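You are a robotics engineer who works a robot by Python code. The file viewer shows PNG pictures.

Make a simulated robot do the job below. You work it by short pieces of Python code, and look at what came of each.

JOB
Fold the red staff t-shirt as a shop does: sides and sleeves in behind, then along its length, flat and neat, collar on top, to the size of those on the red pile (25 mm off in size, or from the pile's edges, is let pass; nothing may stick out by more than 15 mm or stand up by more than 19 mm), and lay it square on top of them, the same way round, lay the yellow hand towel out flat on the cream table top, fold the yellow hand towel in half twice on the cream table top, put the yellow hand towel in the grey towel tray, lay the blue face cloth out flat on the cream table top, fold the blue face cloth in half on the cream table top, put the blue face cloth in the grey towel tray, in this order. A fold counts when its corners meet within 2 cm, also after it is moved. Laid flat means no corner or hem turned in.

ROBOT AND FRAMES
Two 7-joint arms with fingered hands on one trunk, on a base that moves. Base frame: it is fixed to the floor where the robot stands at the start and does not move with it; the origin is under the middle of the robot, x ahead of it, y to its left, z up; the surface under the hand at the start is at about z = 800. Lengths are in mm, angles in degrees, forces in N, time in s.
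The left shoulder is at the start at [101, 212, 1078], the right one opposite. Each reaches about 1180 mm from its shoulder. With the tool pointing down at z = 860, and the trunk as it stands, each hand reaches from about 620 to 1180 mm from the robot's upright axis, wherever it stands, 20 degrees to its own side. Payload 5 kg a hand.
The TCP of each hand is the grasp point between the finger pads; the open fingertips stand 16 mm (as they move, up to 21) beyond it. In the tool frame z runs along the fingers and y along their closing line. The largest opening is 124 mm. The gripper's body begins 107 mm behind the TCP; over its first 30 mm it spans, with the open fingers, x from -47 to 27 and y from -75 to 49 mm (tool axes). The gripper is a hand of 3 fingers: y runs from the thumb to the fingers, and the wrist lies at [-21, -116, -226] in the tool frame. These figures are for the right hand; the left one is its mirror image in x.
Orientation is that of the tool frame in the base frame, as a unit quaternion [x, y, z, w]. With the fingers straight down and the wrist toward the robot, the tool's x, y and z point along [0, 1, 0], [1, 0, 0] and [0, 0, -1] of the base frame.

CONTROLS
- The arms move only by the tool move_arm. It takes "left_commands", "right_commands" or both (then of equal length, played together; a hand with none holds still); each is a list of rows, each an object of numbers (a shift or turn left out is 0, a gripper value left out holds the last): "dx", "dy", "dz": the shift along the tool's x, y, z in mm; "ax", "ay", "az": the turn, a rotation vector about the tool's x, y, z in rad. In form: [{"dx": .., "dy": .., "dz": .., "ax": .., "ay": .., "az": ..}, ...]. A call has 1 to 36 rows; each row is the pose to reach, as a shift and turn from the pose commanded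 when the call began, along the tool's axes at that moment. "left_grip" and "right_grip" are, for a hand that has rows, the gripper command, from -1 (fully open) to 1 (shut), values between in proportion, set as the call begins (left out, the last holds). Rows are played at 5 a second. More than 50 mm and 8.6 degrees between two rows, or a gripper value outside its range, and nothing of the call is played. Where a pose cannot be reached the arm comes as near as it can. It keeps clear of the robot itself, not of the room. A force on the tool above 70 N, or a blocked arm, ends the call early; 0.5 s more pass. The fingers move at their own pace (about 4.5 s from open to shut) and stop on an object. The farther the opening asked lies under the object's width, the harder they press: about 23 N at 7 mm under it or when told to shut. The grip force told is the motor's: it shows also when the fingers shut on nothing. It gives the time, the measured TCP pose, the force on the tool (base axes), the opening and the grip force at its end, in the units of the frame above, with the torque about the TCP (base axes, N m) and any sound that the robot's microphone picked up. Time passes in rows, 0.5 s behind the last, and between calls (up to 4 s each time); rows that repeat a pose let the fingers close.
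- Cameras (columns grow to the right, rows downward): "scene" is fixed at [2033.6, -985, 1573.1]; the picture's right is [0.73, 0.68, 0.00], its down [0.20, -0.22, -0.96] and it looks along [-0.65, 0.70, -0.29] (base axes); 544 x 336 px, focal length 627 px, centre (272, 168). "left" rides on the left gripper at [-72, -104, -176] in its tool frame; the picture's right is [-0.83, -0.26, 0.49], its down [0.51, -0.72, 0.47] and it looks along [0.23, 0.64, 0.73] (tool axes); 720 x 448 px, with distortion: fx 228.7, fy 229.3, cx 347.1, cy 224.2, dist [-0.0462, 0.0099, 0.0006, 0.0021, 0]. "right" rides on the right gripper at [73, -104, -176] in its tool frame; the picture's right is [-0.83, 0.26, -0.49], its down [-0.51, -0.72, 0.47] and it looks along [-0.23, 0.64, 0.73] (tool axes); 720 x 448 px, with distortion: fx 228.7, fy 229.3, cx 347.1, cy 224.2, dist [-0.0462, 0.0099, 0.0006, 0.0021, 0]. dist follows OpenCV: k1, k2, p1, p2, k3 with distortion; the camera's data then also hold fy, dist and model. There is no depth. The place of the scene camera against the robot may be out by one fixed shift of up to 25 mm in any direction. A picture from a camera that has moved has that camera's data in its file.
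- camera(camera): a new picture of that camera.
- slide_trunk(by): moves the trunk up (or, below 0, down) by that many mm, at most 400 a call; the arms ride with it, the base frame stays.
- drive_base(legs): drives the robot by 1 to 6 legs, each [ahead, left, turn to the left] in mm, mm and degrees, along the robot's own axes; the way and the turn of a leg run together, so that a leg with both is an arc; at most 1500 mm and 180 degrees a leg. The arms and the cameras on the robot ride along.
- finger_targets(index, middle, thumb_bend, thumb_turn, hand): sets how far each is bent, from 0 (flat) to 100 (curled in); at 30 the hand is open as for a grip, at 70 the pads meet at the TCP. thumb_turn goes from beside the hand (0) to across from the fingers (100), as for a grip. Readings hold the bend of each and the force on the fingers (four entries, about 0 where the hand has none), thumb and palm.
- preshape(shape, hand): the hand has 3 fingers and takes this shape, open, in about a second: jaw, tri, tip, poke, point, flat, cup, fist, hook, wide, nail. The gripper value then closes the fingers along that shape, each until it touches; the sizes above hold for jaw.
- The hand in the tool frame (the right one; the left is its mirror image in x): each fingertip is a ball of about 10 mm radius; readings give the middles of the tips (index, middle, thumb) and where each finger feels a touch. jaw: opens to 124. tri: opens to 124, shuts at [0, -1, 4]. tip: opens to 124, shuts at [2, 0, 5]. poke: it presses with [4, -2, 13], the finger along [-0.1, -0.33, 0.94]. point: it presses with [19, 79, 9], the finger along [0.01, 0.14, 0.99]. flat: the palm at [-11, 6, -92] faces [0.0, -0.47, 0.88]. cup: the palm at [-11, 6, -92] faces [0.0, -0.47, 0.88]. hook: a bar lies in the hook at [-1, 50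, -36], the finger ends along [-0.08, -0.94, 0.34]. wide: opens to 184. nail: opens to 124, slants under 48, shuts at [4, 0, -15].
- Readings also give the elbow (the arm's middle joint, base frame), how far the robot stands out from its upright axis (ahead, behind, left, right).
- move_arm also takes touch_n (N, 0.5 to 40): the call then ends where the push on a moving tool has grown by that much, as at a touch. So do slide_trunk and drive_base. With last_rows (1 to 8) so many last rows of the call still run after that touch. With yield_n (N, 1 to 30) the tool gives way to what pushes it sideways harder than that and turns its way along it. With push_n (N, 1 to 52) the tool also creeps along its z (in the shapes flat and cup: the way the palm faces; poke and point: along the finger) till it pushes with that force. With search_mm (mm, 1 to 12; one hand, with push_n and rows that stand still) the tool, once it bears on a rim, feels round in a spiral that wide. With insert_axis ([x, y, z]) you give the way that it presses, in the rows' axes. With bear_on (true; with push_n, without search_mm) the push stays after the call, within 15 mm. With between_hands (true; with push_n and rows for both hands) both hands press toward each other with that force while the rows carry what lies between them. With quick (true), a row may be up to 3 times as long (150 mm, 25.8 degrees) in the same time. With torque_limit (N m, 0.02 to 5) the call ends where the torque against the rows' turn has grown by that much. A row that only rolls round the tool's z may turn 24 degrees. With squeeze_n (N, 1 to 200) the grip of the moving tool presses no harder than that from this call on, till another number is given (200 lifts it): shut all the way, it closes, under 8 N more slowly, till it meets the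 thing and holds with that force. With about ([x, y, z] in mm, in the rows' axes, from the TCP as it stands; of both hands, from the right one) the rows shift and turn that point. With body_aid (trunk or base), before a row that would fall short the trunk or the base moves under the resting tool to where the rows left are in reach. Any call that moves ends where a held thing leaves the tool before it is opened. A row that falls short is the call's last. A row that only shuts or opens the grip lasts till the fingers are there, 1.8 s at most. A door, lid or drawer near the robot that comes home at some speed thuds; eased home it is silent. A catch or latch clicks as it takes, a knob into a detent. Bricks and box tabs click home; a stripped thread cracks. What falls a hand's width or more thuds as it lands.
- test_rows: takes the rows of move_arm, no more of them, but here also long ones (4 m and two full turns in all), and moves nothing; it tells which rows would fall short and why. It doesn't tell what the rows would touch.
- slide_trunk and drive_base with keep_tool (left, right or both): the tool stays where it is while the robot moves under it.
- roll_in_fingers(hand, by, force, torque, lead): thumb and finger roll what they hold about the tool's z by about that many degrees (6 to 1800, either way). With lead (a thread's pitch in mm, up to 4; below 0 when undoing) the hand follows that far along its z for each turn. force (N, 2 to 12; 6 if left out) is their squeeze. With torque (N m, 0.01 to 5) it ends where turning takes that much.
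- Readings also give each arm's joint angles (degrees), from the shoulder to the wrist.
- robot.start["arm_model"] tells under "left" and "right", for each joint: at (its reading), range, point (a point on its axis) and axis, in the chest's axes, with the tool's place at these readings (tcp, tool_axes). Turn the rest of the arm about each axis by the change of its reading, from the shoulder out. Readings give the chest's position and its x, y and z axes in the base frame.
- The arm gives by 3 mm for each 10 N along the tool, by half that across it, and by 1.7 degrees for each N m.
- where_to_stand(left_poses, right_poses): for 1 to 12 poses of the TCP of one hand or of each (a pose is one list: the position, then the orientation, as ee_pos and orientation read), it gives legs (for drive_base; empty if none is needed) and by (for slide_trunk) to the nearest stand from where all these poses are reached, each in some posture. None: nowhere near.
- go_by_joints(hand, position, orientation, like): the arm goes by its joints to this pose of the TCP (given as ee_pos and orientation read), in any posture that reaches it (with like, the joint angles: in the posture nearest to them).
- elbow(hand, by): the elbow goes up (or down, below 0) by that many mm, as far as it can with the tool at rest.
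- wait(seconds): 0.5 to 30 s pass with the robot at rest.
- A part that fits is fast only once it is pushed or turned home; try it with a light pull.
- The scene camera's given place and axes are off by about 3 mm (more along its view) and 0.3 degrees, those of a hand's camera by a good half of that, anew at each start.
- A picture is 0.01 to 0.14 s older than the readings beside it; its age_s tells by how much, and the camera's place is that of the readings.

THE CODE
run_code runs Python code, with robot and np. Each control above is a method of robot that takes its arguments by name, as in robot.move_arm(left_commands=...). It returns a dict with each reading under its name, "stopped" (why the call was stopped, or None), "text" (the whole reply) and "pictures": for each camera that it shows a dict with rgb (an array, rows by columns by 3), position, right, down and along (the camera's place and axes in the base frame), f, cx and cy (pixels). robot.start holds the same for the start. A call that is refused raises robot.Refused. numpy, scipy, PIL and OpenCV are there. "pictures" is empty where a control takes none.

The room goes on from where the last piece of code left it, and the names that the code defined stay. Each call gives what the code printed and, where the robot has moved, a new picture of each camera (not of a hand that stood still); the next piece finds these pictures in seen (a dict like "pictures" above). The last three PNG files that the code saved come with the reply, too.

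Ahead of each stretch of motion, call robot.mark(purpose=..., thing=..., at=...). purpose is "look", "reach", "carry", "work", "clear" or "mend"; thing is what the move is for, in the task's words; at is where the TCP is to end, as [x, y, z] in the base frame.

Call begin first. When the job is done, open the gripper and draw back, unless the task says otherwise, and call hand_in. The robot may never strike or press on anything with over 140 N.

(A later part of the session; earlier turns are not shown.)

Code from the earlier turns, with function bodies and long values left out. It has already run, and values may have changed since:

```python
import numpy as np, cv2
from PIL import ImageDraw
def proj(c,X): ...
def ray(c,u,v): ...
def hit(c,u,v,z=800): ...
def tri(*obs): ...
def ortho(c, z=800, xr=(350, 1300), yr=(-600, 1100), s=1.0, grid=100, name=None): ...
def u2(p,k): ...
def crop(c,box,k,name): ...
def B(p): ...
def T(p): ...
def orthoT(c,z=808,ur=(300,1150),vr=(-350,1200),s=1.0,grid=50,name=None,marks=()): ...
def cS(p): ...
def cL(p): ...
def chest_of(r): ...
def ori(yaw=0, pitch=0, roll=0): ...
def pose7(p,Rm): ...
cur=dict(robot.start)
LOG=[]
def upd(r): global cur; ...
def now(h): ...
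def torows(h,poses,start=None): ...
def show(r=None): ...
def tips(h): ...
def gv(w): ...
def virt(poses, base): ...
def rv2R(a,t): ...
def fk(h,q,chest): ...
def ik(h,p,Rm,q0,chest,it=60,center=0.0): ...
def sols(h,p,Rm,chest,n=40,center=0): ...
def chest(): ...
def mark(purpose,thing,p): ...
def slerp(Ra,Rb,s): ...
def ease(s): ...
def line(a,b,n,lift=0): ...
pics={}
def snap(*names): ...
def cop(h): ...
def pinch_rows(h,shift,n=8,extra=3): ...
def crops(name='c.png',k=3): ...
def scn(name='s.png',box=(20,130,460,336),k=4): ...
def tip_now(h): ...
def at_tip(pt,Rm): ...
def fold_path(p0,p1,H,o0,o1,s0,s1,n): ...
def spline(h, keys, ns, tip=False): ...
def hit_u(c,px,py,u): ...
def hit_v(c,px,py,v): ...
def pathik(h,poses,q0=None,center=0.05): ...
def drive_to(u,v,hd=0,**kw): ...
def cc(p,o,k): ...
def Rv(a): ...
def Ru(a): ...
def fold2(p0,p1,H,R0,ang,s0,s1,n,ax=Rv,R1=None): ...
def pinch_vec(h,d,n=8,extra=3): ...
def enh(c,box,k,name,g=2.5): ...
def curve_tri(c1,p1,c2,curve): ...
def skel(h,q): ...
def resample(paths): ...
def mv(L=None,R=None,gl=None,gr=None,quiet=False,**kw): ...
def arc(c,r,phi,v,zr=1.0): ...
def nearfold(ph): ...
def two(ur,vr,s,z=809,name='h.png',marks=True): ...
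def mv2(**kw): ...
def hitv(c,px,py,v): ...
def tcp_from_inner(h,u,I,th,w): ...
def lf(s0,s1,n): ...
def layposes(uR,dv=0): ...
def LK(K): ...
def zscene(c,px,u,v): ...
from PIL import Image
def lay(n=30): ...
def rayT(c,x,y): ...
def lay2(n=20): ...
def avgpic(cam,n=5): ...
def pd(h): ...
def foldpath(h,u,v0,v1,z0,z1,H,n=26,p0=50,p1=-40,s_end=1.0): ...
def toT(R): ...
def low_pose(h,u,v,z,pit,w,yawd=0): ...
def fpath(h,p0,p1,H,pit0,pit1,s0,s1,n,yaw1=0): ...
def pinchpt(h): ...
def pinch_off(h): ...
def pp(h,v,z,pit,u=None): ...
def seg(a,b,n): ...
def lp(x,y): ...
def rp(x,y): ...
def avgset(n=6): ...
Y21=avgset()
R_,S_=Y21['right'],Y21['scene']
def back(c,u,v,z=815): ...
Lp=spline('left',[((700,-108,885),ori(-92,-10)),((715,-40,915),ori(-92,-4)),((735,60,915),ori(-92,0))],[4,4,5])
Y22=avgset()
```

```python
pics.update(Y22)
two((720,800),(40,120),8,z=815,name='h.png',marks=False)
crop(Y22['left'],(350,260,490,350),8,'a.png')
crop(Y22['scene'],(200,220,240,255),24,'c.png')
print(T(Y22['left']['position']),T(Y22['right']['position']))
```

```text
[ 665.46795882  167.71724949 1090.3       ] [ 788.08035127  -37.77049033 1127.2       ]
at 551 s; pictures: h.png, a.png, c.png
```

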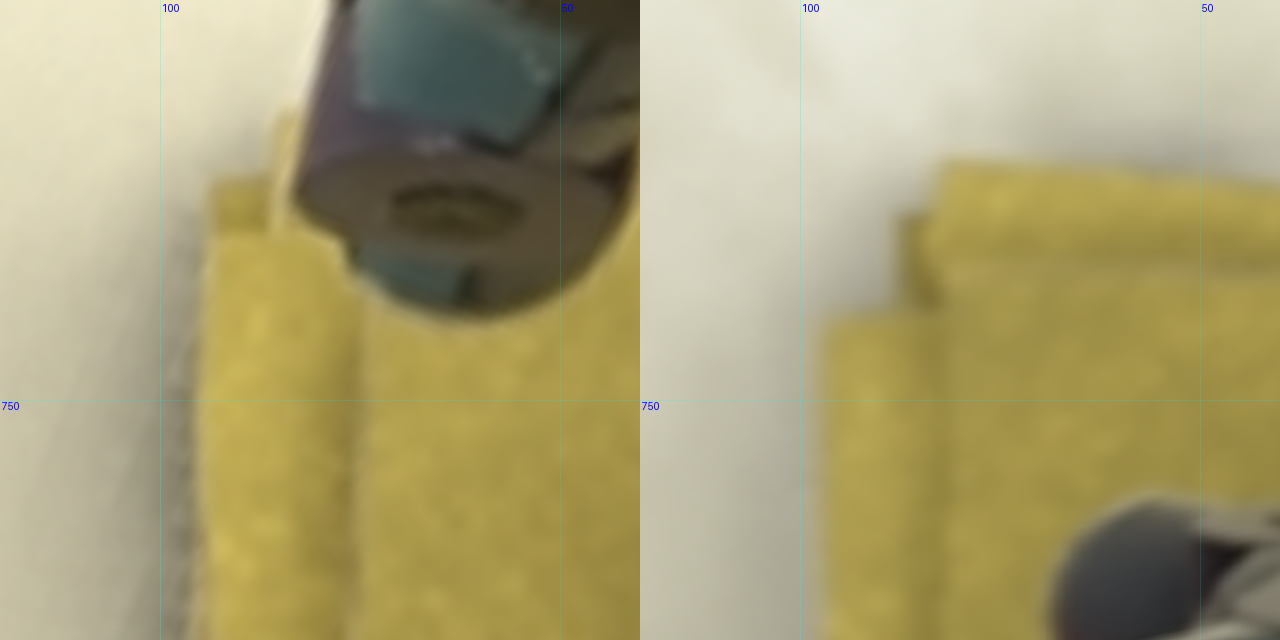

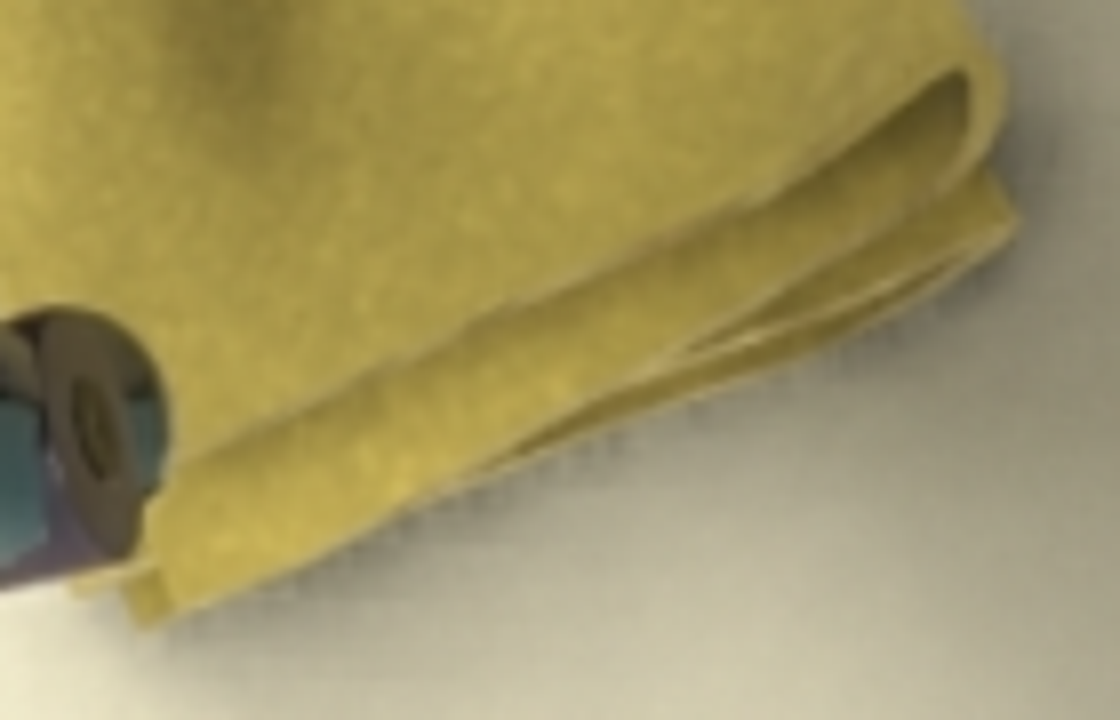

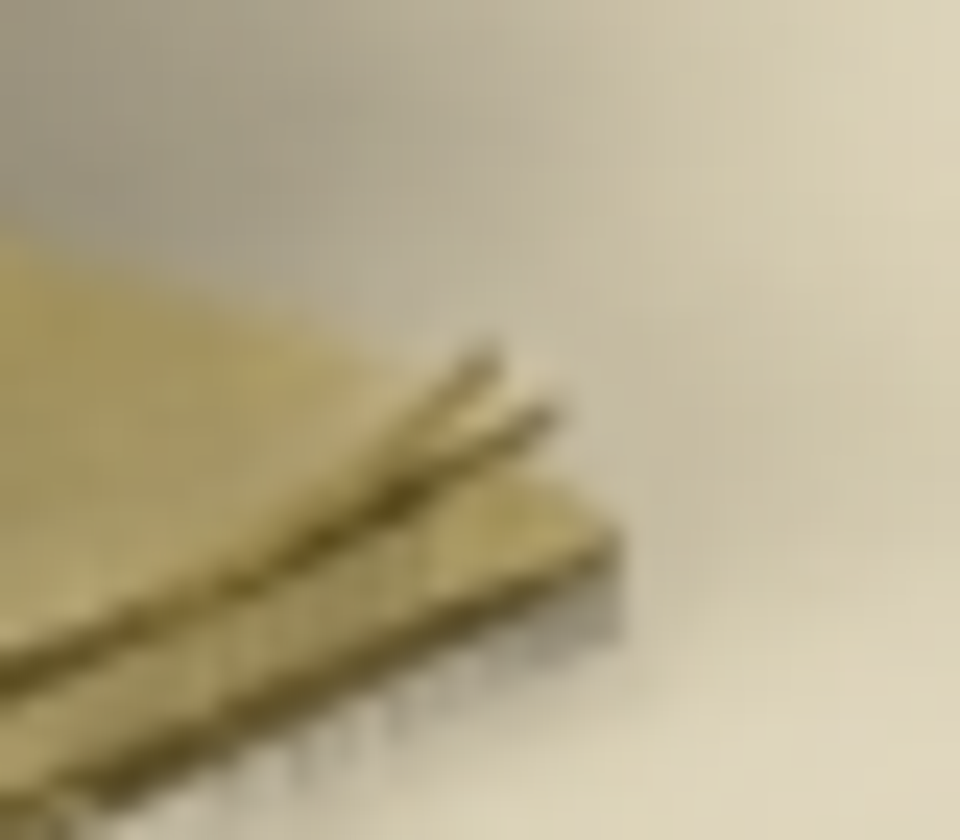

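```python
def thumb_pose(h,pt,R,w):
    off=np.array([0,-(w/2+10),3.5])
    return (np.array(pt,float)-toT(R)@off,R)
P1=thumb_pose('left',(657,109,836),ori(-2.5,8),75)
mark('reach','yellow hand towel: hem, to square the corners',P1[0])
Lp=spline('left',[((715,92,895),ori(-35,4)),P1],[9,7])
print(robot.test_rows(left_commands=torows('left',Lp))['text'][:300])
r=mv2(L=Lp,gl=gv(75))
print(tips('left').round(1))
Y23=avgset(); pics.update(Y23)
two((600,820),(20,150),4.5,z=815,name='h.png')
crop(Y23['scene'],(160,195,250,270),10,'c.png')
```

```text
every row is in reach
left fingertips at the last pose, as now bent (base frame): [[717.0, 188.0, 846.0], [716.0, 213.0, 846.0], [649.0, 191.0, 839.0]]
t 555.1 stopped: None
  left [702.7 107.2 846.4] F [0.1, -0.2, -0.2] w 71.6 g 0.0 q [57, 52, -50, 120, 22, -69, 56] elb [ 273.  473. 1024.]
  right [900.2  20.4 950.7] F [0.1, 0.2, 0.9] w 0.0 g 0.1 q [100, 14, -78, 63, 85, -56, -18] elb [ 542. -394. 1171.]
[[750.2  95.6 848.4]
 [751.  121.2 848. ]
 [655.7 109.4 836.8]]
at 555 s; pictures: scene, left, h.png, c.png
```

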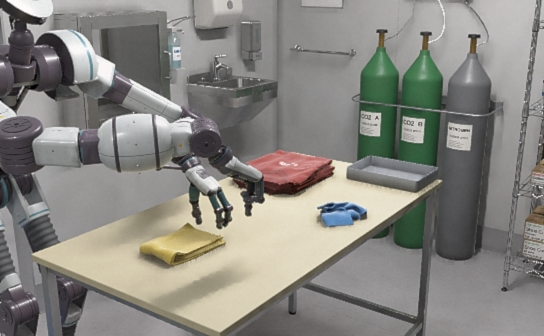

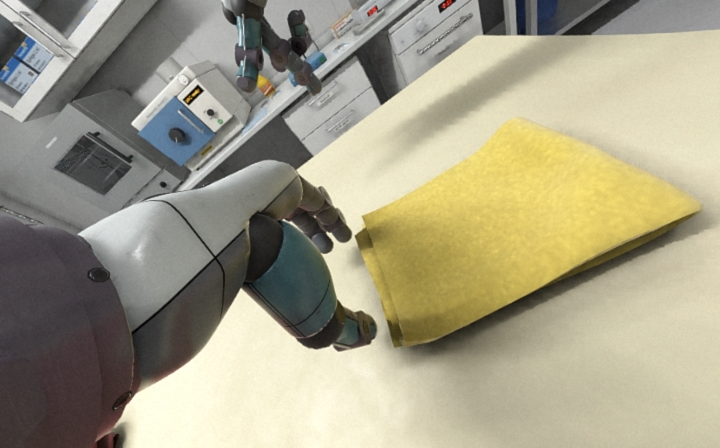

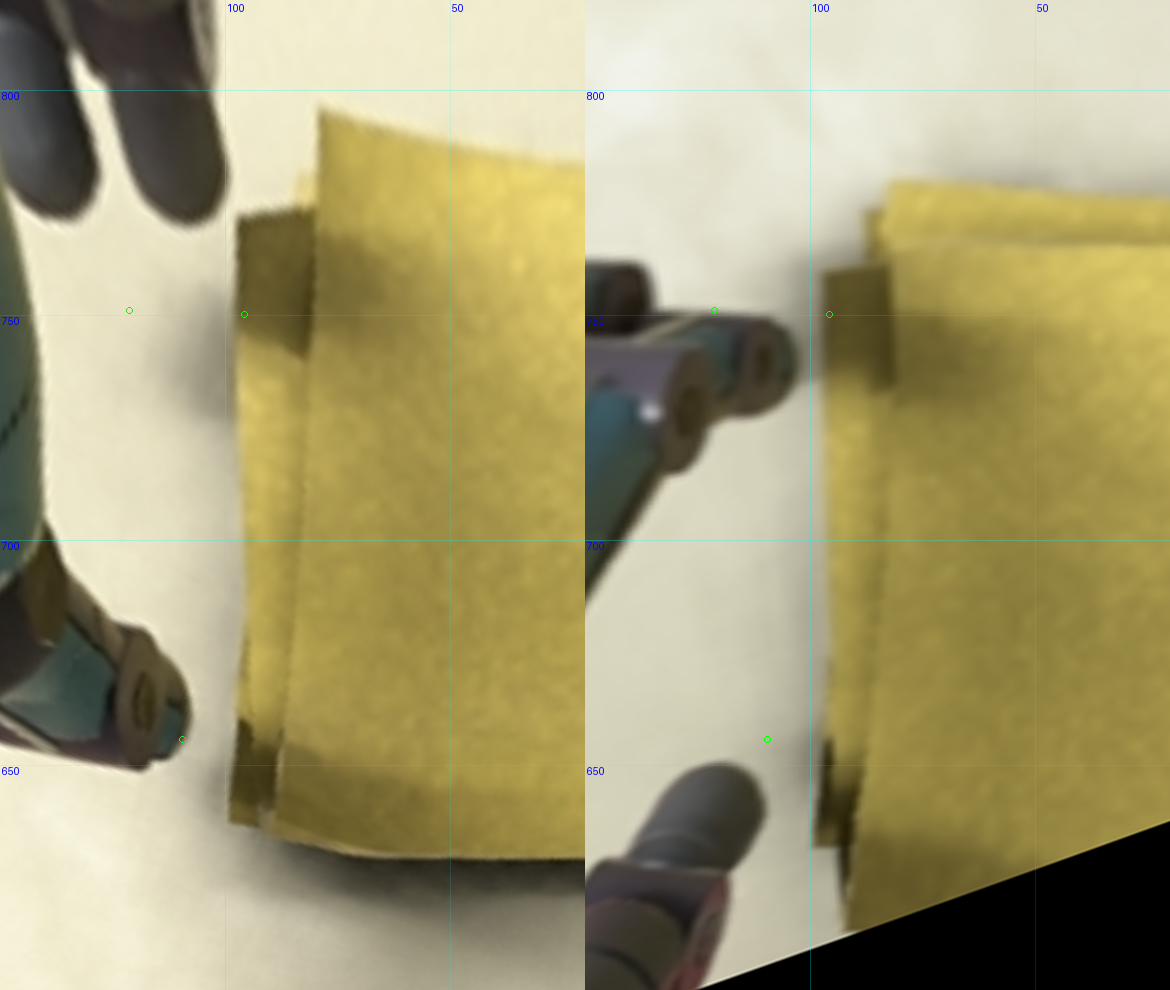

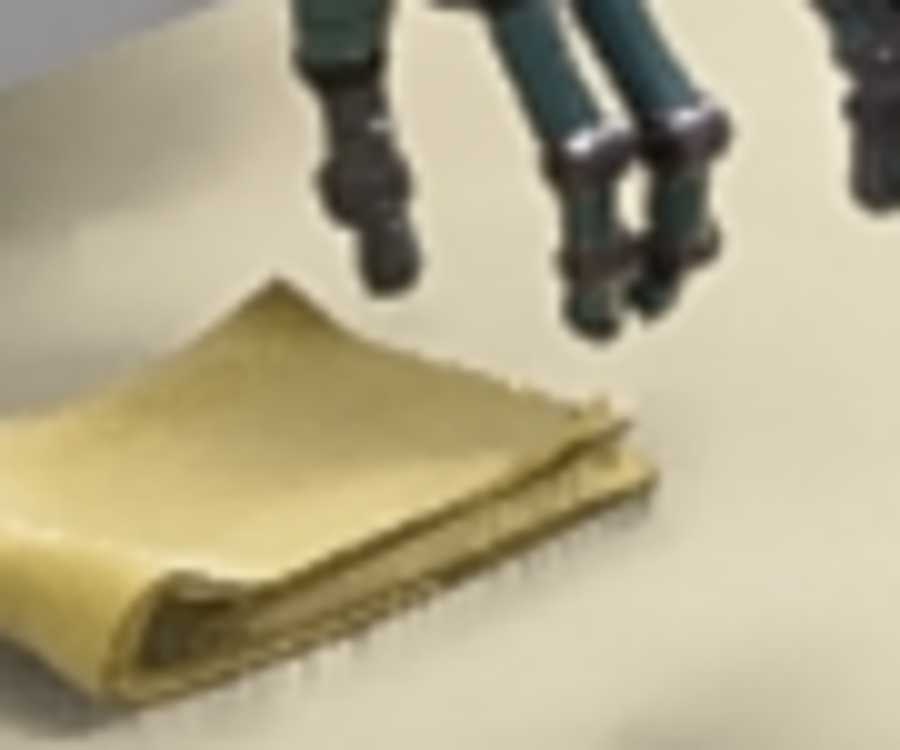

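```python
def tp(pt,R):
    off=np.array(cur['left_fingertips'][2]); return (np.array(pt,float)-toT(R)@off,R)
ks=[tp((651,107,826),ori(-1.2,9)),tp((650,99,817.5),ori(-1.2,9)),tp((650,99,816.5),ori(-1.2,3))]
mark('work','yellow hand towel: square the corners',ks[-1][0])
Lp=spline('left',ks,[3,3,3])
r=mv(L=Lp,touch_n=4)
print(tips('left').round(1),cur['left_force'] if 'left_force' in cur else '',[ (k,cur[k]) for k in cur if 'torque' in k and 'left' in k])
Y24=avgset(3); pics.update(Y24)
two((600,820),(20,150),4.5,z=815,name='h.png')
crop(Y24['scene'],(160,195,250,270),10,'c.png')
```

```text
t 557.4 stopped: None
  left [697.9  97.9 822.6] F [-0.2, 0.0, 0.9] w 71.6 g 0.1 q [58, 50, -52, 117, 24, -72, 56] elb [ 285.  460. 1015.]
  right [899.9  20.6 950.9] F [0.0, 0.2, 0.6] w 0.0 g 0.1 q [100, 14, -78, 63, 85, -56, -18] elb [ 542. -394. 1171.]
[[745.7  87.5 820.7]
 [745.8 113.1 820.2]
 [650.2  99.  816.9]]  []
at 558 s; pictures: scene, left, h.png, c.png
```

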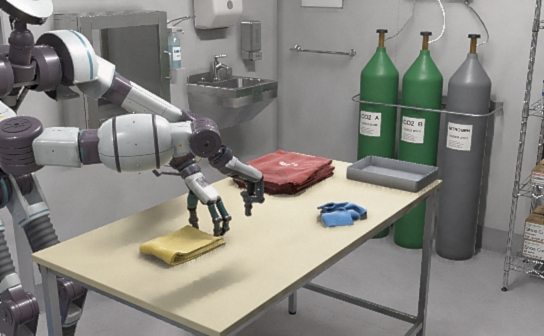

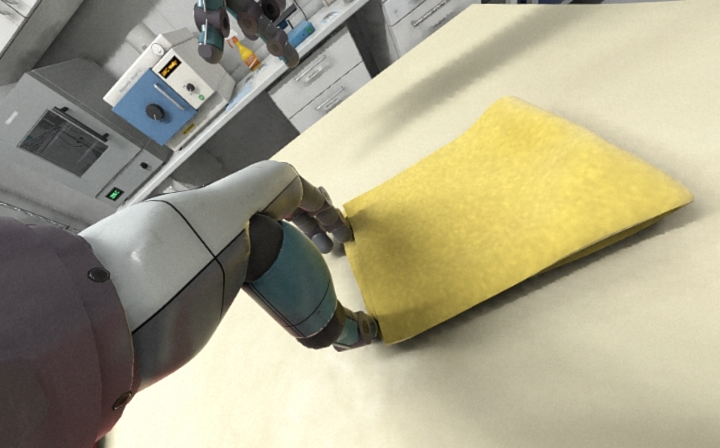

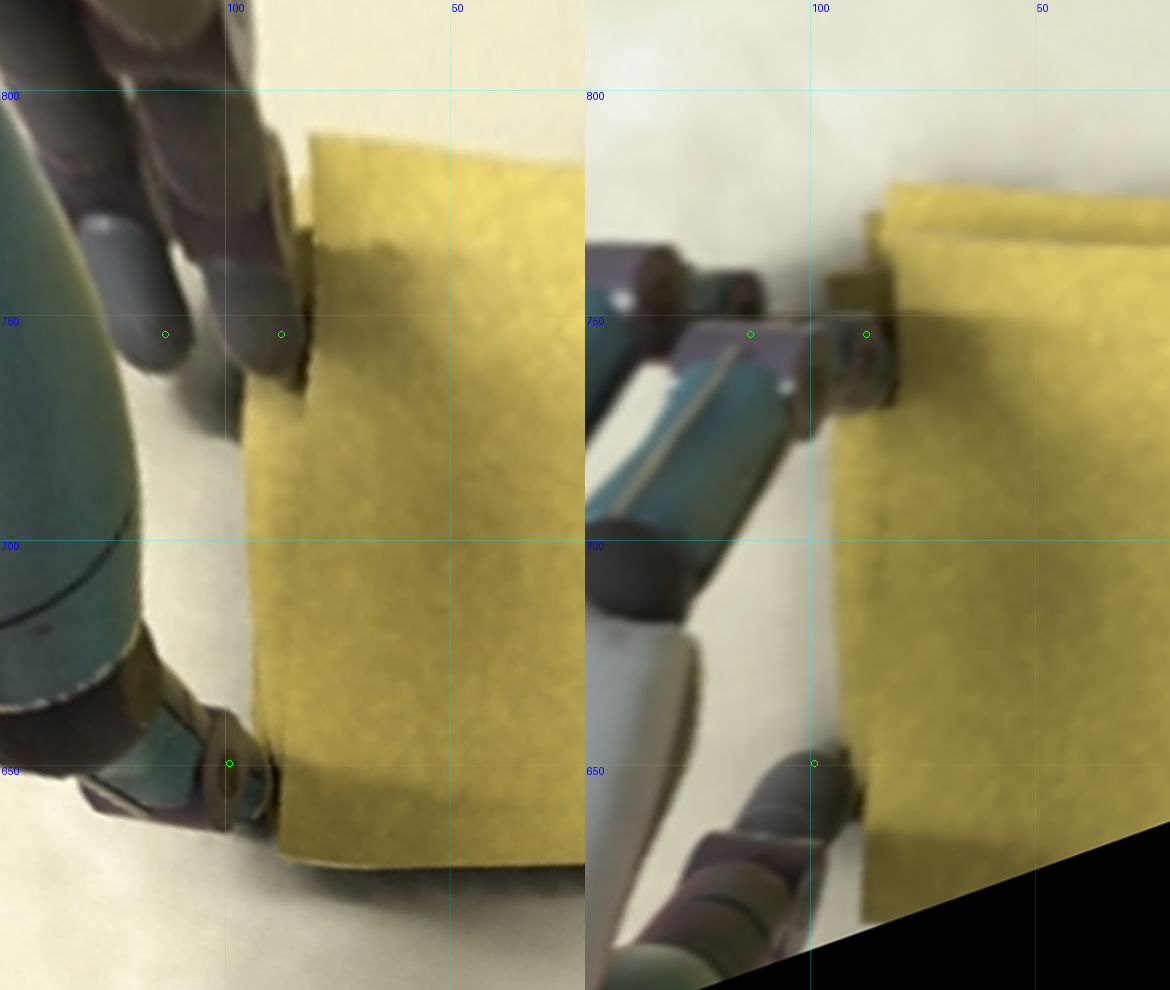

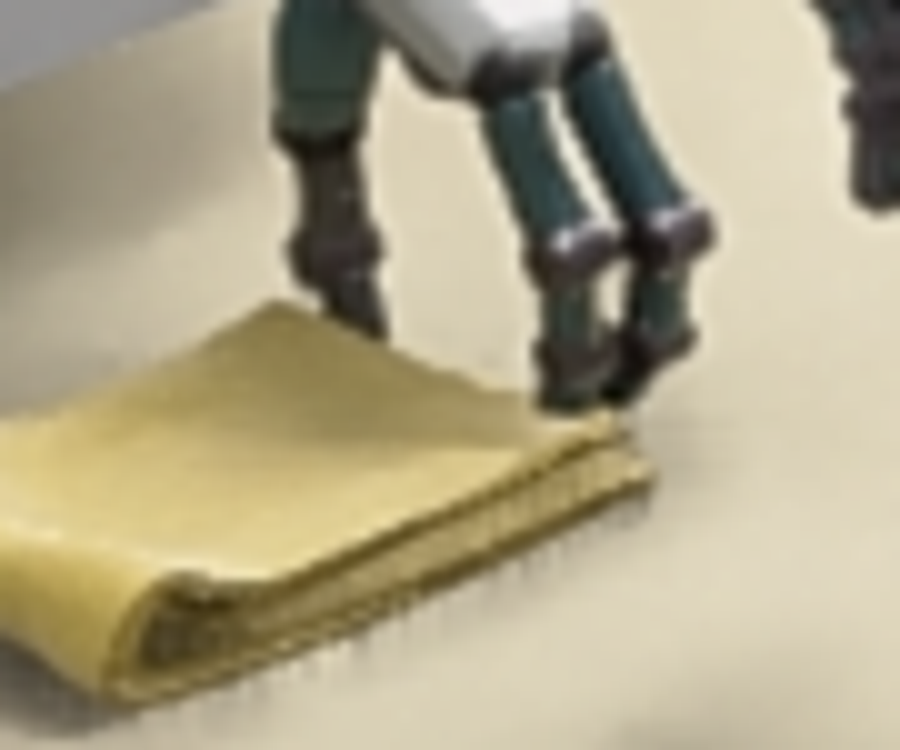

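```python
print([k for k in cur if k.startswith('left')])
r=mv(L=pinch_vec('left',(0,0,0),1,4),push_n=3)
print(tips('left').round(1))
r=mv(L=pinch_vec('left',(7,-1,0),3,2),gl=gv(90),push_n=3)
print(tips('left').round(1))
Y25=avgset(3); pics.update(Y25)
two((600,820),(20,150),4.5,z=815,name='h.png')
crop(Y25['scene'],(160,195,250,270),10,'c.png')
```

```text
['left_ee_pos', 'left_orientation', 'left_contact_force', 'left_moment', 'left_gripper_width', 'left_grip_force', 'left_shape', 'left_bend', 'left_finger forces', 'left_fingertips', 'left_joint angles', 'left_elbow', "left joints allow a turn about the tool's z of", 'left_mean force', 'left_touch', 'left_still pressing with']
t 559.1 stopped: None
  left [697.3  97.6 821.7] F [0.4, -0.3, 2.1] w 61.0 g 1.7 q [58, 50, -52, 117, 24, -72, 56] elb [ 285.  460. 1014.]
  right [900.   20.6 950.8] F [0.2, 0.3, 0.7] w 0.0 g 0.0 q [100, 14, -78, 63, 85, -56, -18] elb [ 542. -394. 1171.]
[[738.   88.4 818.8]
 [738.2 112.9 819.5]
 [658.5  97.7 817. ]]
t 560.6 stopped: None
  left [704.3  96.8 821.2] F [0.7, -0.3, 2.1] w 80.8 g 2.8 q [58, 50, -52, 116, 24, -72, 56] elb [ 289.  457. 1013.]
  right [900.1  20.5 950.9] F [0.1, 0.3, 0.7] w 0.0 g 0.1 q [100, 14, -78, 63, 85, -56, -18] elb [ 542. -394. 1171.]
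[[756.7  86.5 818.9]
 [753.5 111.2 818.7]
 [657.4  97.2 814.5]]
at 561 s; pictures: scene, left, h.png, c.png
```

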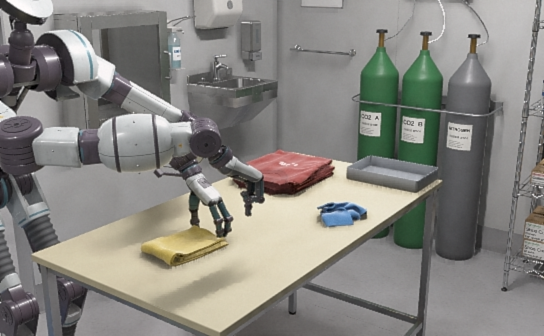

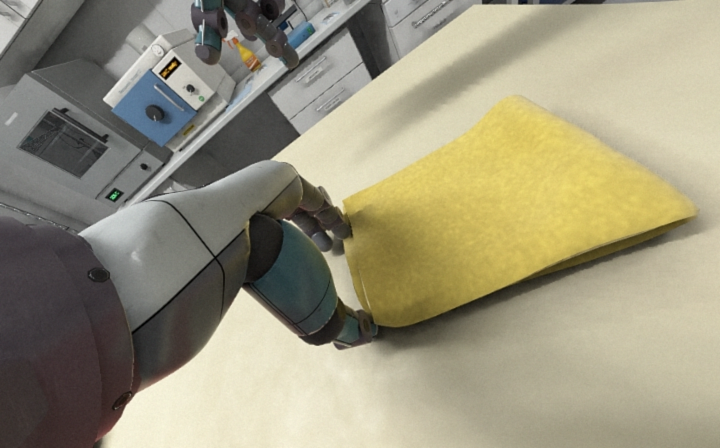

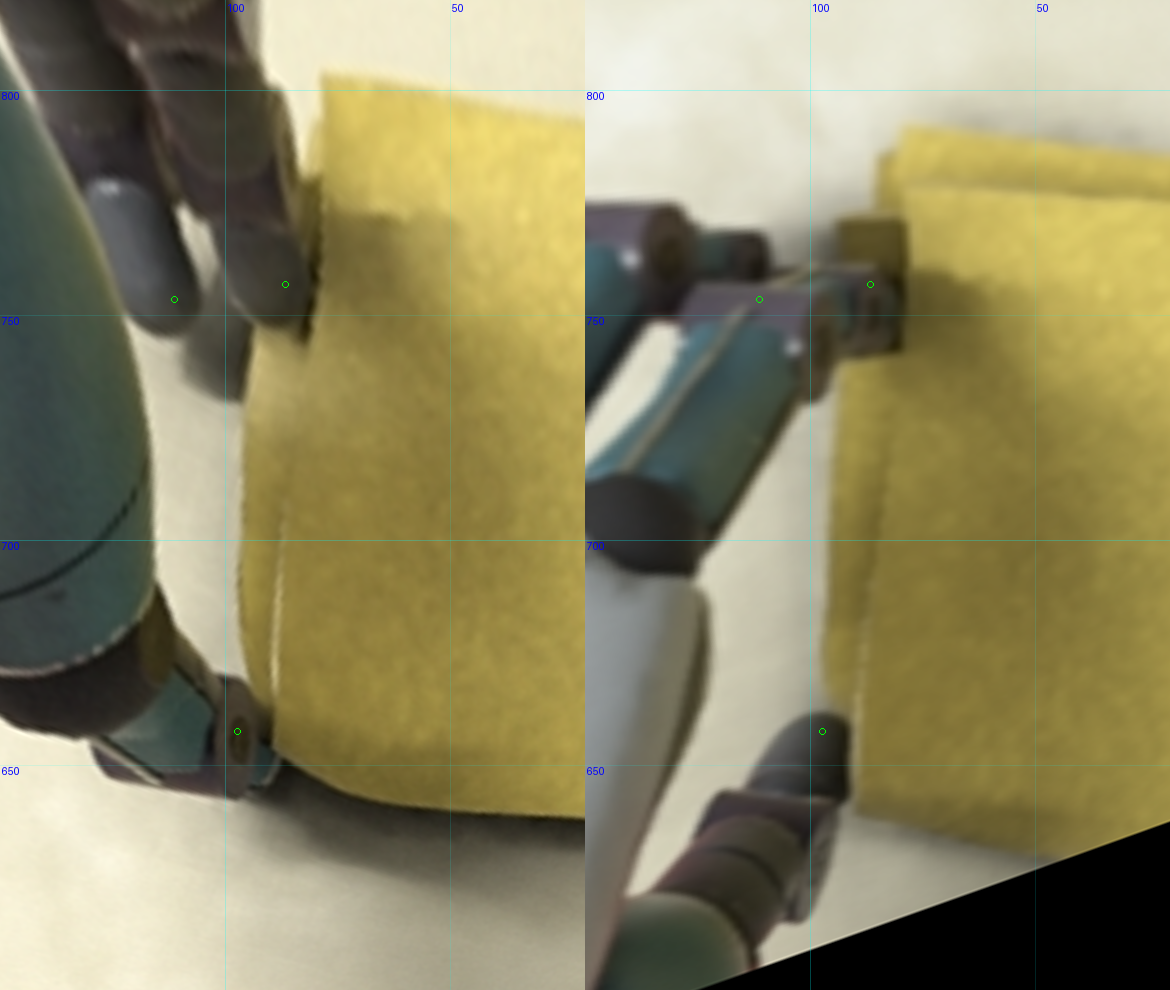

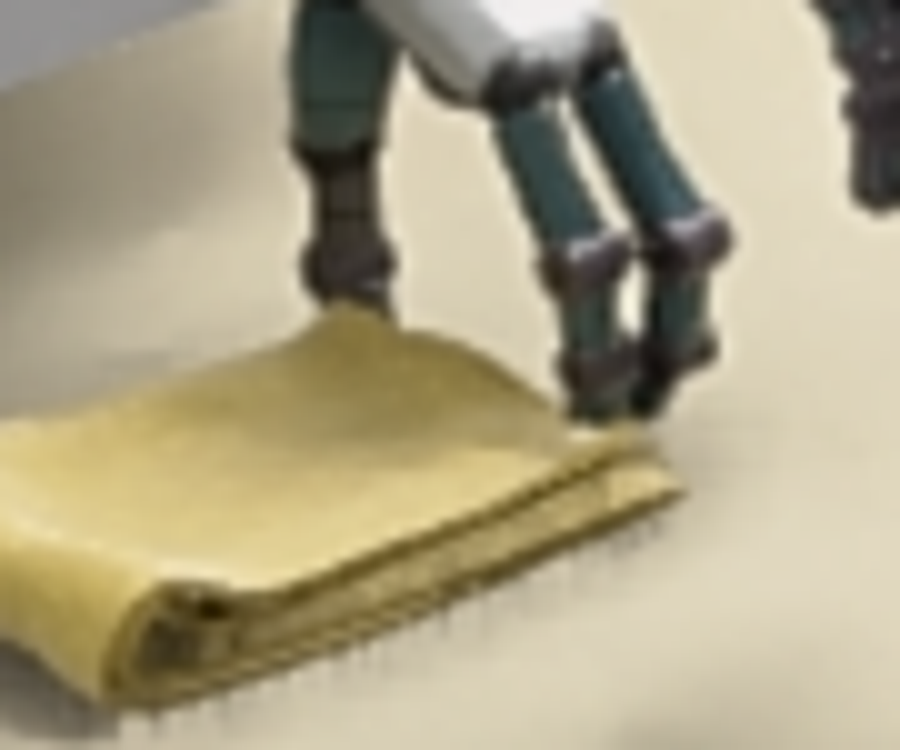

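```python
print(LOG[-2]['text'])
crop(Y25['left'],(320,180,440,360),6,'a.png')
p,R=now('left')
mark('clear','yellow hand towel',p+(0,25,45))
Lp=spline('left',[(p+(0,6,14),R),(p+(0,25,45),R)],[3,3])
r=mv2(L=Lp)
Y26=avgset(4); pics.update(Y26)
two((600,820),(20,150),4.5,z=815,name='h.png')
crop(Y26['scene'],(135,195,250,275),9,'c.png')
```

```text
clock: 559.1
left_ee_pos: [679.6, 184.2, 821.7]
left_orientation: [0.668, 0.744, 0.02, 0.02]
left_contact_force: [0.4, -0.3, 2.1]
left_mean force: [-0.04, -0.3, 1.96]
left_moment: [0.03, -0.14, 0.03]
left_gripper_width: 61.0
left_grip_force: 1.7
left_shape: jaw
left_bend: [50.0, 51.0, 51.0, 100.0]
left_finger forces: [0.0, 0.0, 0.1, 0.1, 0.0, 0.0]
left_fingertips: [[-8.4, 40.6, 5.2], [16.1, 40.4, 4.4], [-0.6, -39.0, 2.5]]
left_joint angles: [57.7, 50.1, -51.8, 117.3, 24.1, -71.8, 56.4]
left_elbow: [225.0, 492.0, 1013.9]
right_ee_pos: [890.3, 133.2, 950.8]
right_orientation: [0.179, 0.984, -0.001, 0.0]
right_contact_force: [0.2, 0.3, 0.7]
right_mean force: [0.05, 0.13, 0.73]
right_moment: [-0.1, 0.05, 0.02]
right_gripper_width: 0.0
right_grip_force: 0.0
right_shape: poke
right_bend: [61.0, 93.0, 0.0, 0.0]
right_finger forces: [0.0, 0.1, 0.0, 0.1, 0.0, 0.1]
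right_fingertips: [[3.2, 12.9, 6.5], [-13.1, -4.4, -56.1], [59.7, 49.0, -46.0]]
right_joint angles: [100.3, 13.9, -77.5, 63.4, 84.7, -56.5, -17.7]
right_elbow: [587.1, -323.0, 1171.2]
left joints allow a turn about the tool's z of: [230.0, -60.0]
trunk travel left (down, up): [-467.0, 97.0]
robot x, y, heading: [31.0, -98.3, 6.8]
stands out: [940.0, 260.0, 650.0, 380.0]
chest position: [75.1, -91.4, 1282.8]
chest axes: [[0.9071, 0.1111, -0.406], [-0.1215, 0.9926, 0.0], [0.403, 0.0493, 0.9139]]
t 561.9 stopped: stopped in row 5 (left hand): the held thing left the tool; the commanded pose is now the measured one
  left [704.3 114.7 856.2] F [-0.3, -0.4, 0.1] w 91.8 g 0.1 q [60, 52, -50, 118, 28, -73, 54] elb [ 286.  471. 1031.]
  right [899.9  20.7 951.2] F [0.0, 0.1, 0.8] w 0.0 g 0.1 q [100, 14, -78, 63, 85, -56, -18] elb [ 542. -394. 1171.]
!! stopped in row 5 (left hand): the held thing left the tool; the commanded pose is now the measured one []
Traceback (most recent call last):
  File "code207", line 6, in <module>
    r=mv2(L=Lp)
  File "code103", line 3, in mv2
    if r['stopped']: raise RuntimeError('stopped: '+r['stopped'])
                     ^^^^^^^^^^^^^^^^^^^^^^^^^^^^^^^^^^^^^^^^^^^^
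RuntimeError: stopped: stopped in row 5 (left hand): the held thing left the tool; the commanded pose is now the measured one
at 562 s; pictures: scene, left, a.png
```

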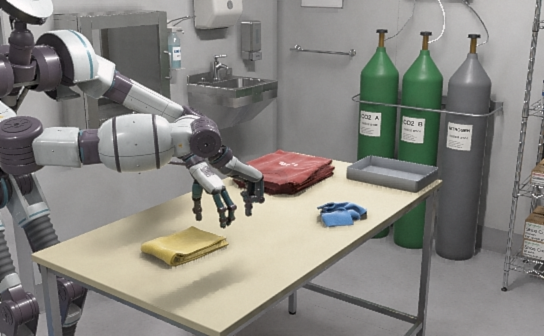

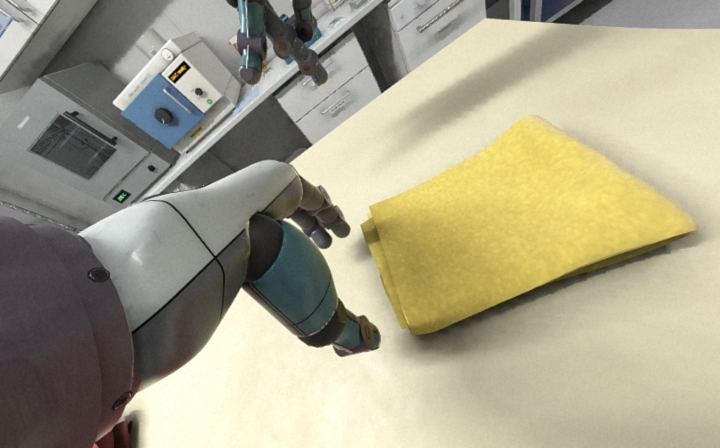

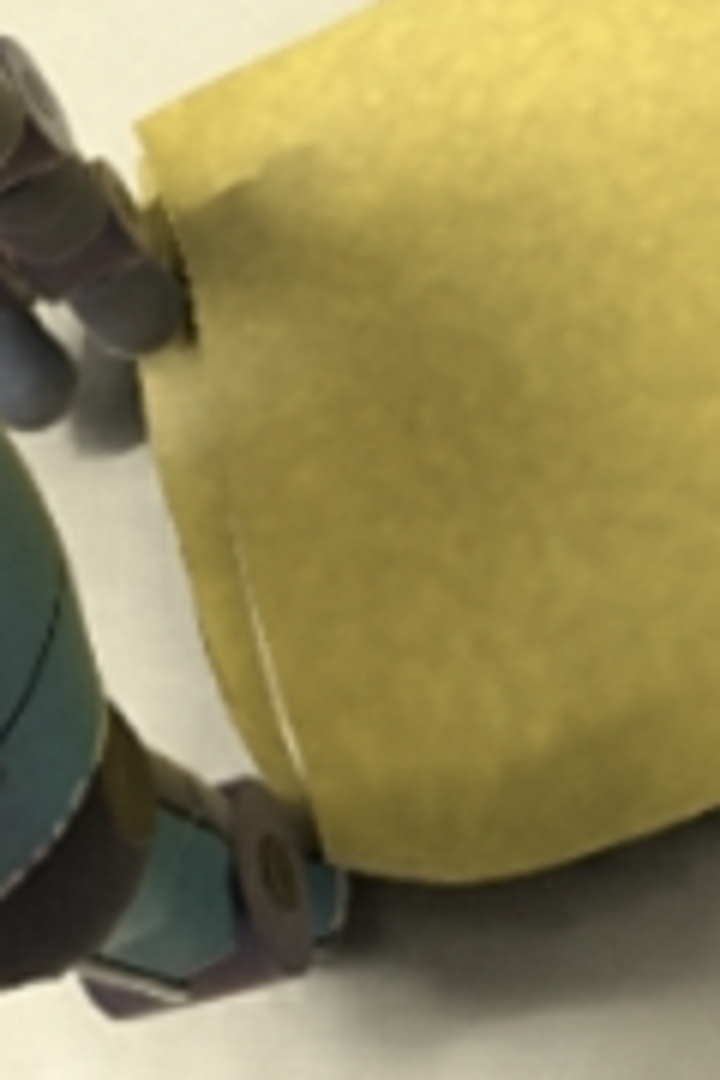

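```python
Y26=avgset(5); pics.update(Y26)
two((600,820),(20,150),4.5,z=815,name='h.png')
crop(Y26['scene'],(135,195,250,275),9,'c.png')
crop(Y26['left'],(340,180,460,350),6,'a.png')
print(T(Y26['left']['position']),T(Y26['right']['position']))
```

```text
[ 589.21225542   45.20860614 1026.9       ] [ 787.78271686  -37.73289036 1127.7       ]
at 562 s; pictures: h.png, c.png, a.png
```

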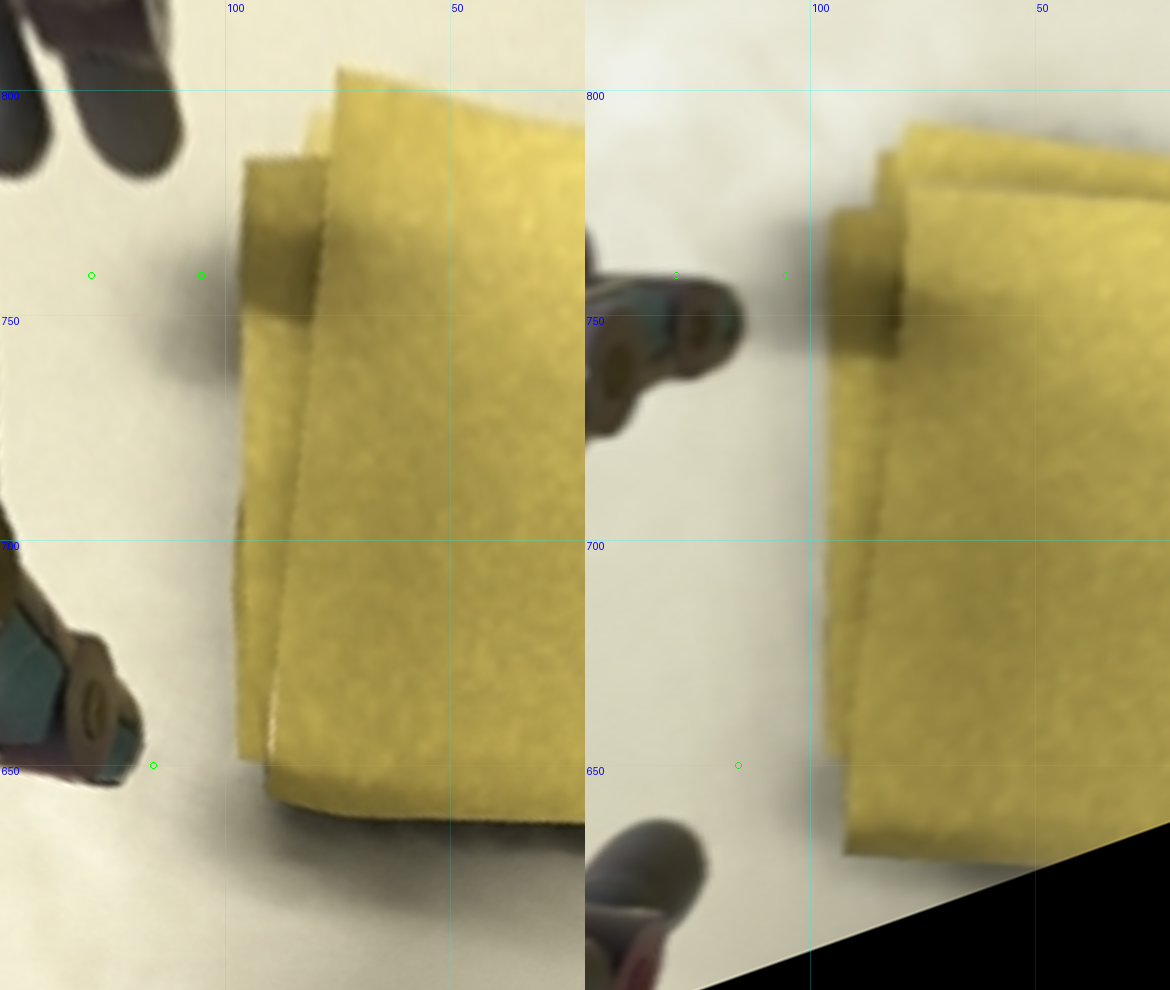

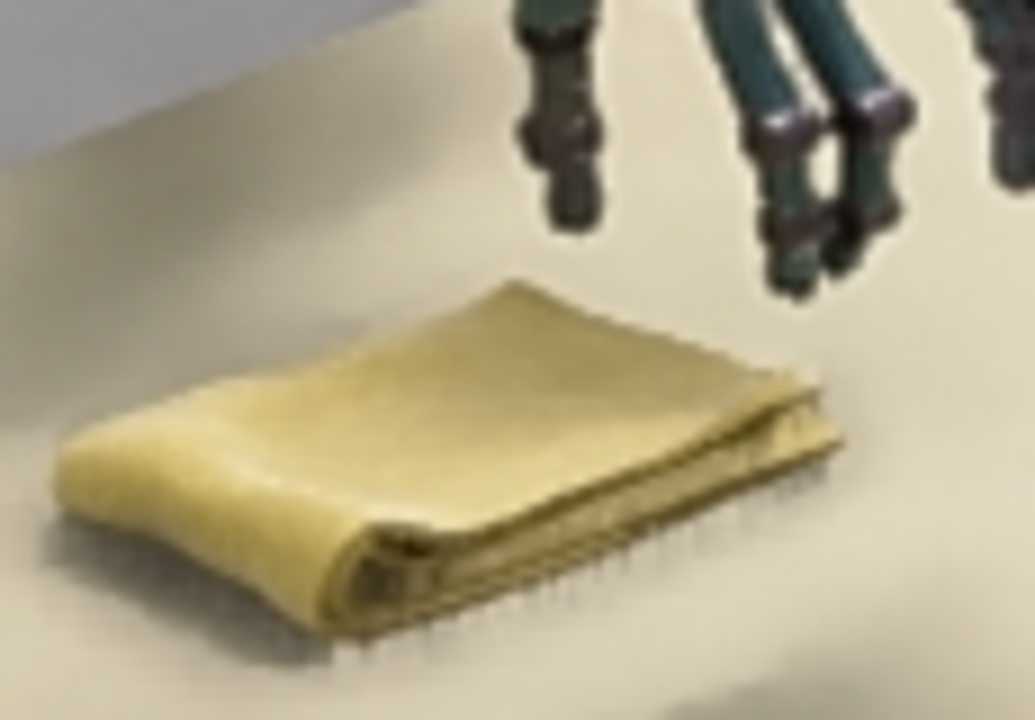

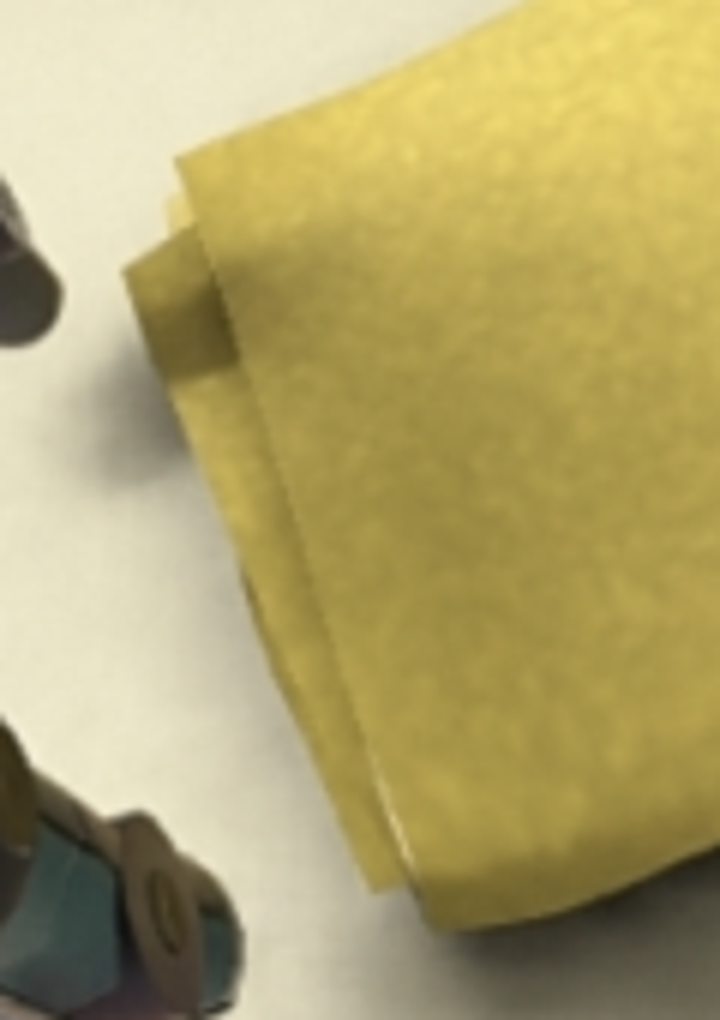

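```python
ims=[]
for nm in ('Y15','Y16','Y17','Y18','Y19'):
    Y=globals().get(nm)
    if Y is None: continue
    row=Image.new('RGB',(1500,340))
    for i,c in enumerate(('left','right','scene')):
        if c in Y: row.paste(orthoT(Y[c],815,(560,900),(-220,280),1.0),(i*500,0))
    ImageDraw.Draw(row).text((30,20),nm,fill=(255,0,0)); ims.append(row)
I=Image.new('RGB',(1500,340*len(ims)))
for i,r_ in enumerate(ims): I.paste(r_,(0,340*i))
I.save('h.png')
```

```text
at 562 s; pictures: h.png
```

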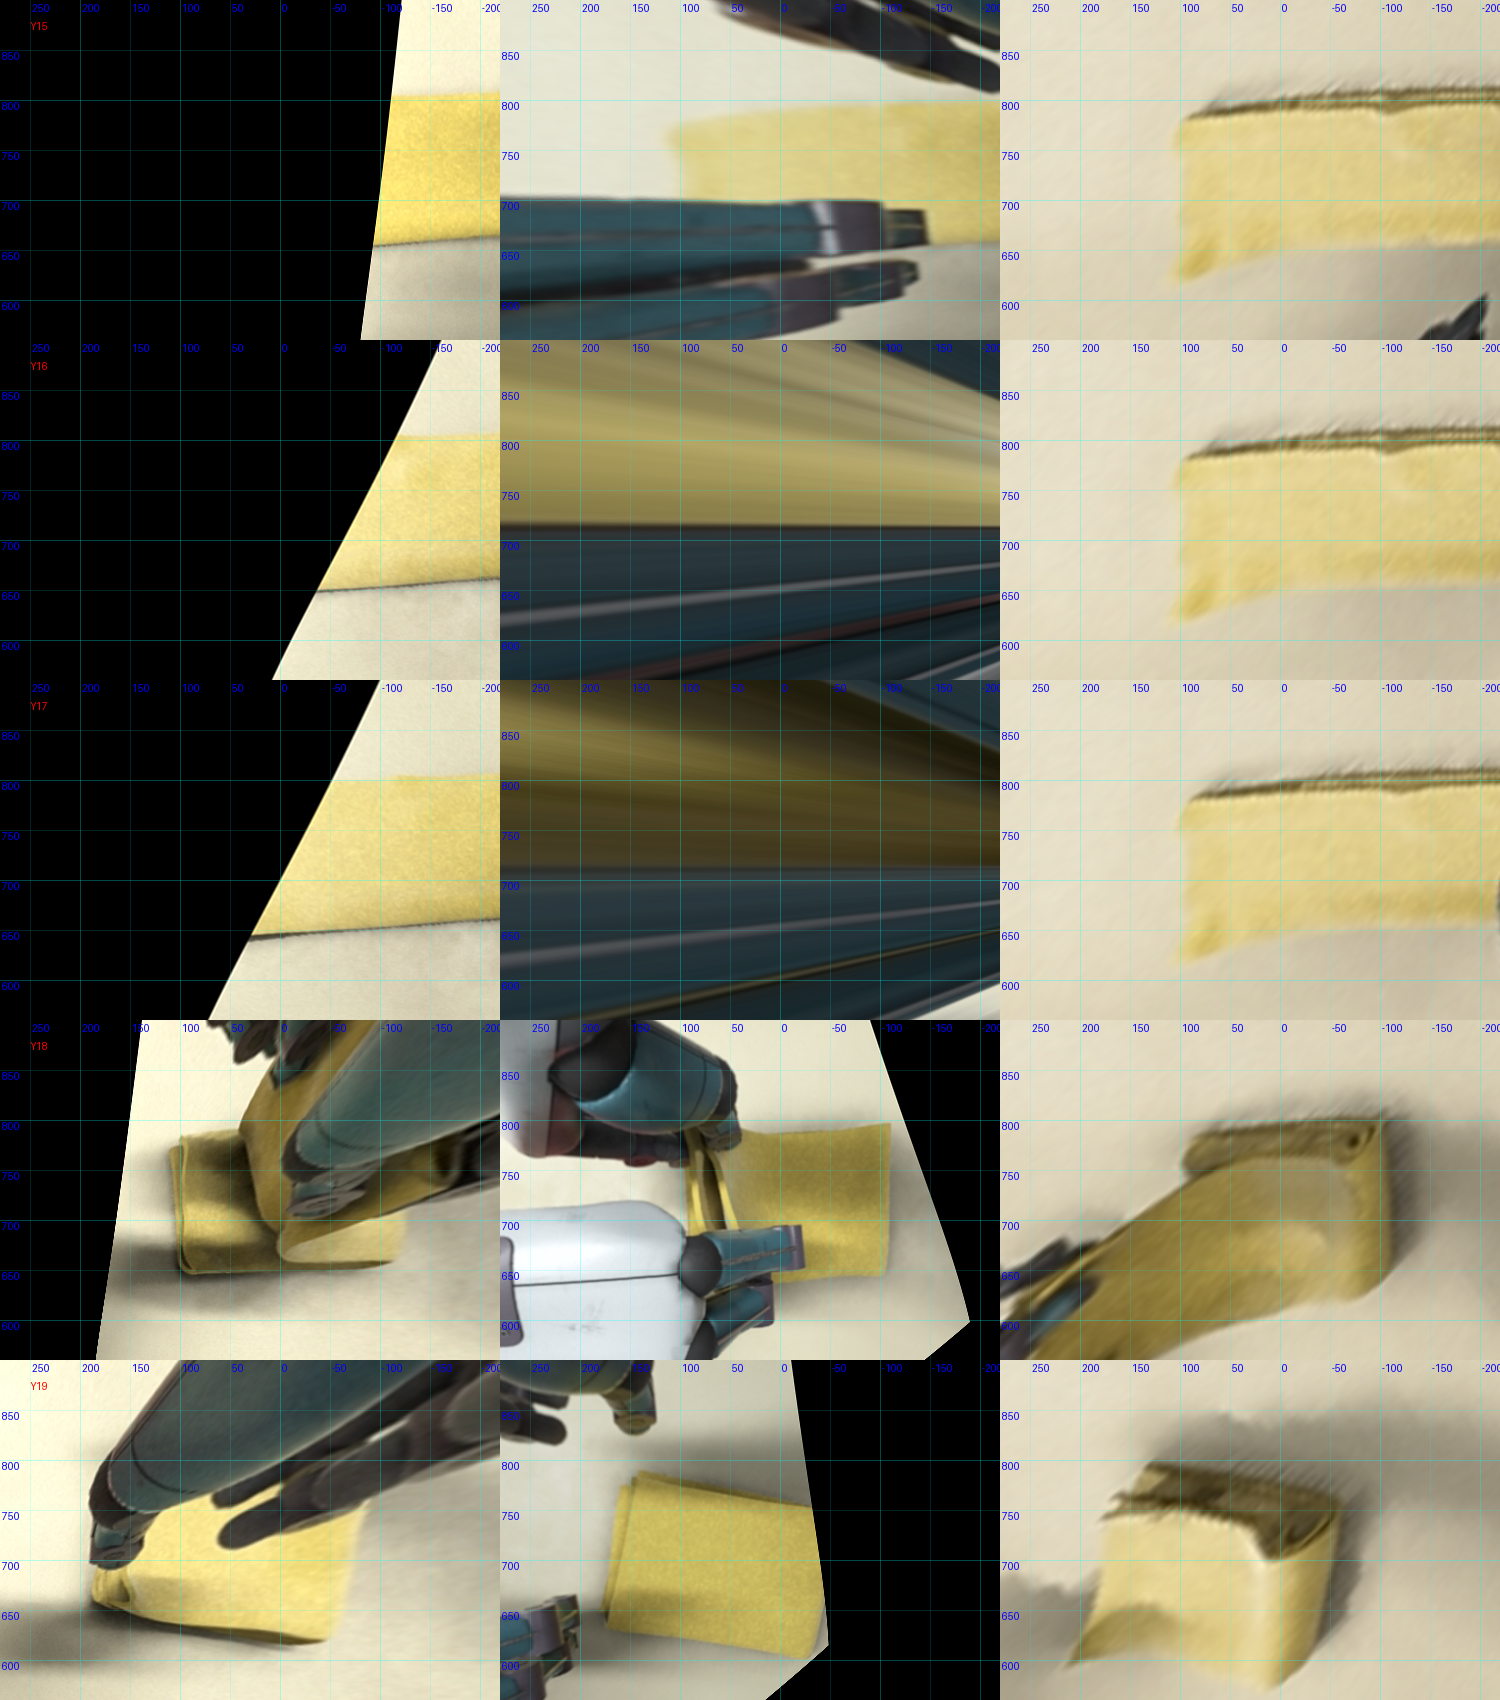

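```python
P1=thumb_pose('left',(770,120,818),ori(-92,40),48)
mark('reach','yellow hand towel: corner of the upper half',P1[0])
Lp=spline('left',[((735,125,880),ori(-50,18)),P1],[8,8])
print(robot.test_rows(left_commands=torows('left',Lp))['text'][:300])
r=mv2(L=Lp,gl=gv(48),touch_n=8)
print(tips('left').round(1))
def look(n=4,ur=(600,840),vr=(0,170),s=4,box=(165,195,270,275)):
    Y=avgset(n); pics.update(Y)
    orthoT(Y['right'],815,ur,vr,s,name='h.png',marks=list(tips('left')))
    crop(Y['scene'],box,9,'c.png'); crop(Y['left'],(290,170,530,400),4,'a.png'); return Y
Y27=look()
```

```text
every row is in reach
left fingertips at the last pose, as now bent (base frame): [[746.0, 147.0, 873.0], [771.0, 149.0, 873.0], [748.0, 231.0, 804.0]]
t 566.8 stopped: None
  left [769.   96.  842.9] F [-1.1, 0.5, -1.2] w 48.5 g 0.0 q [66, 39, -43, 64, 131, -79, -94] elb [ 365.  390. 1007.]
  right [899.9  20.7 951. ] F [-0.1, -0.1, 0.7] w 0.0 g 0.0 q [100, 14, -78, 63, 85, -56, -18] elb [ 541. -394. 1171.]
[[758.4  66.9 860.6]
 [782.8  66.3 861. ]
 [769.9 120.7 817.9]]
at 567 s; pictures: scene, left, h.png, c.png, a.png
```

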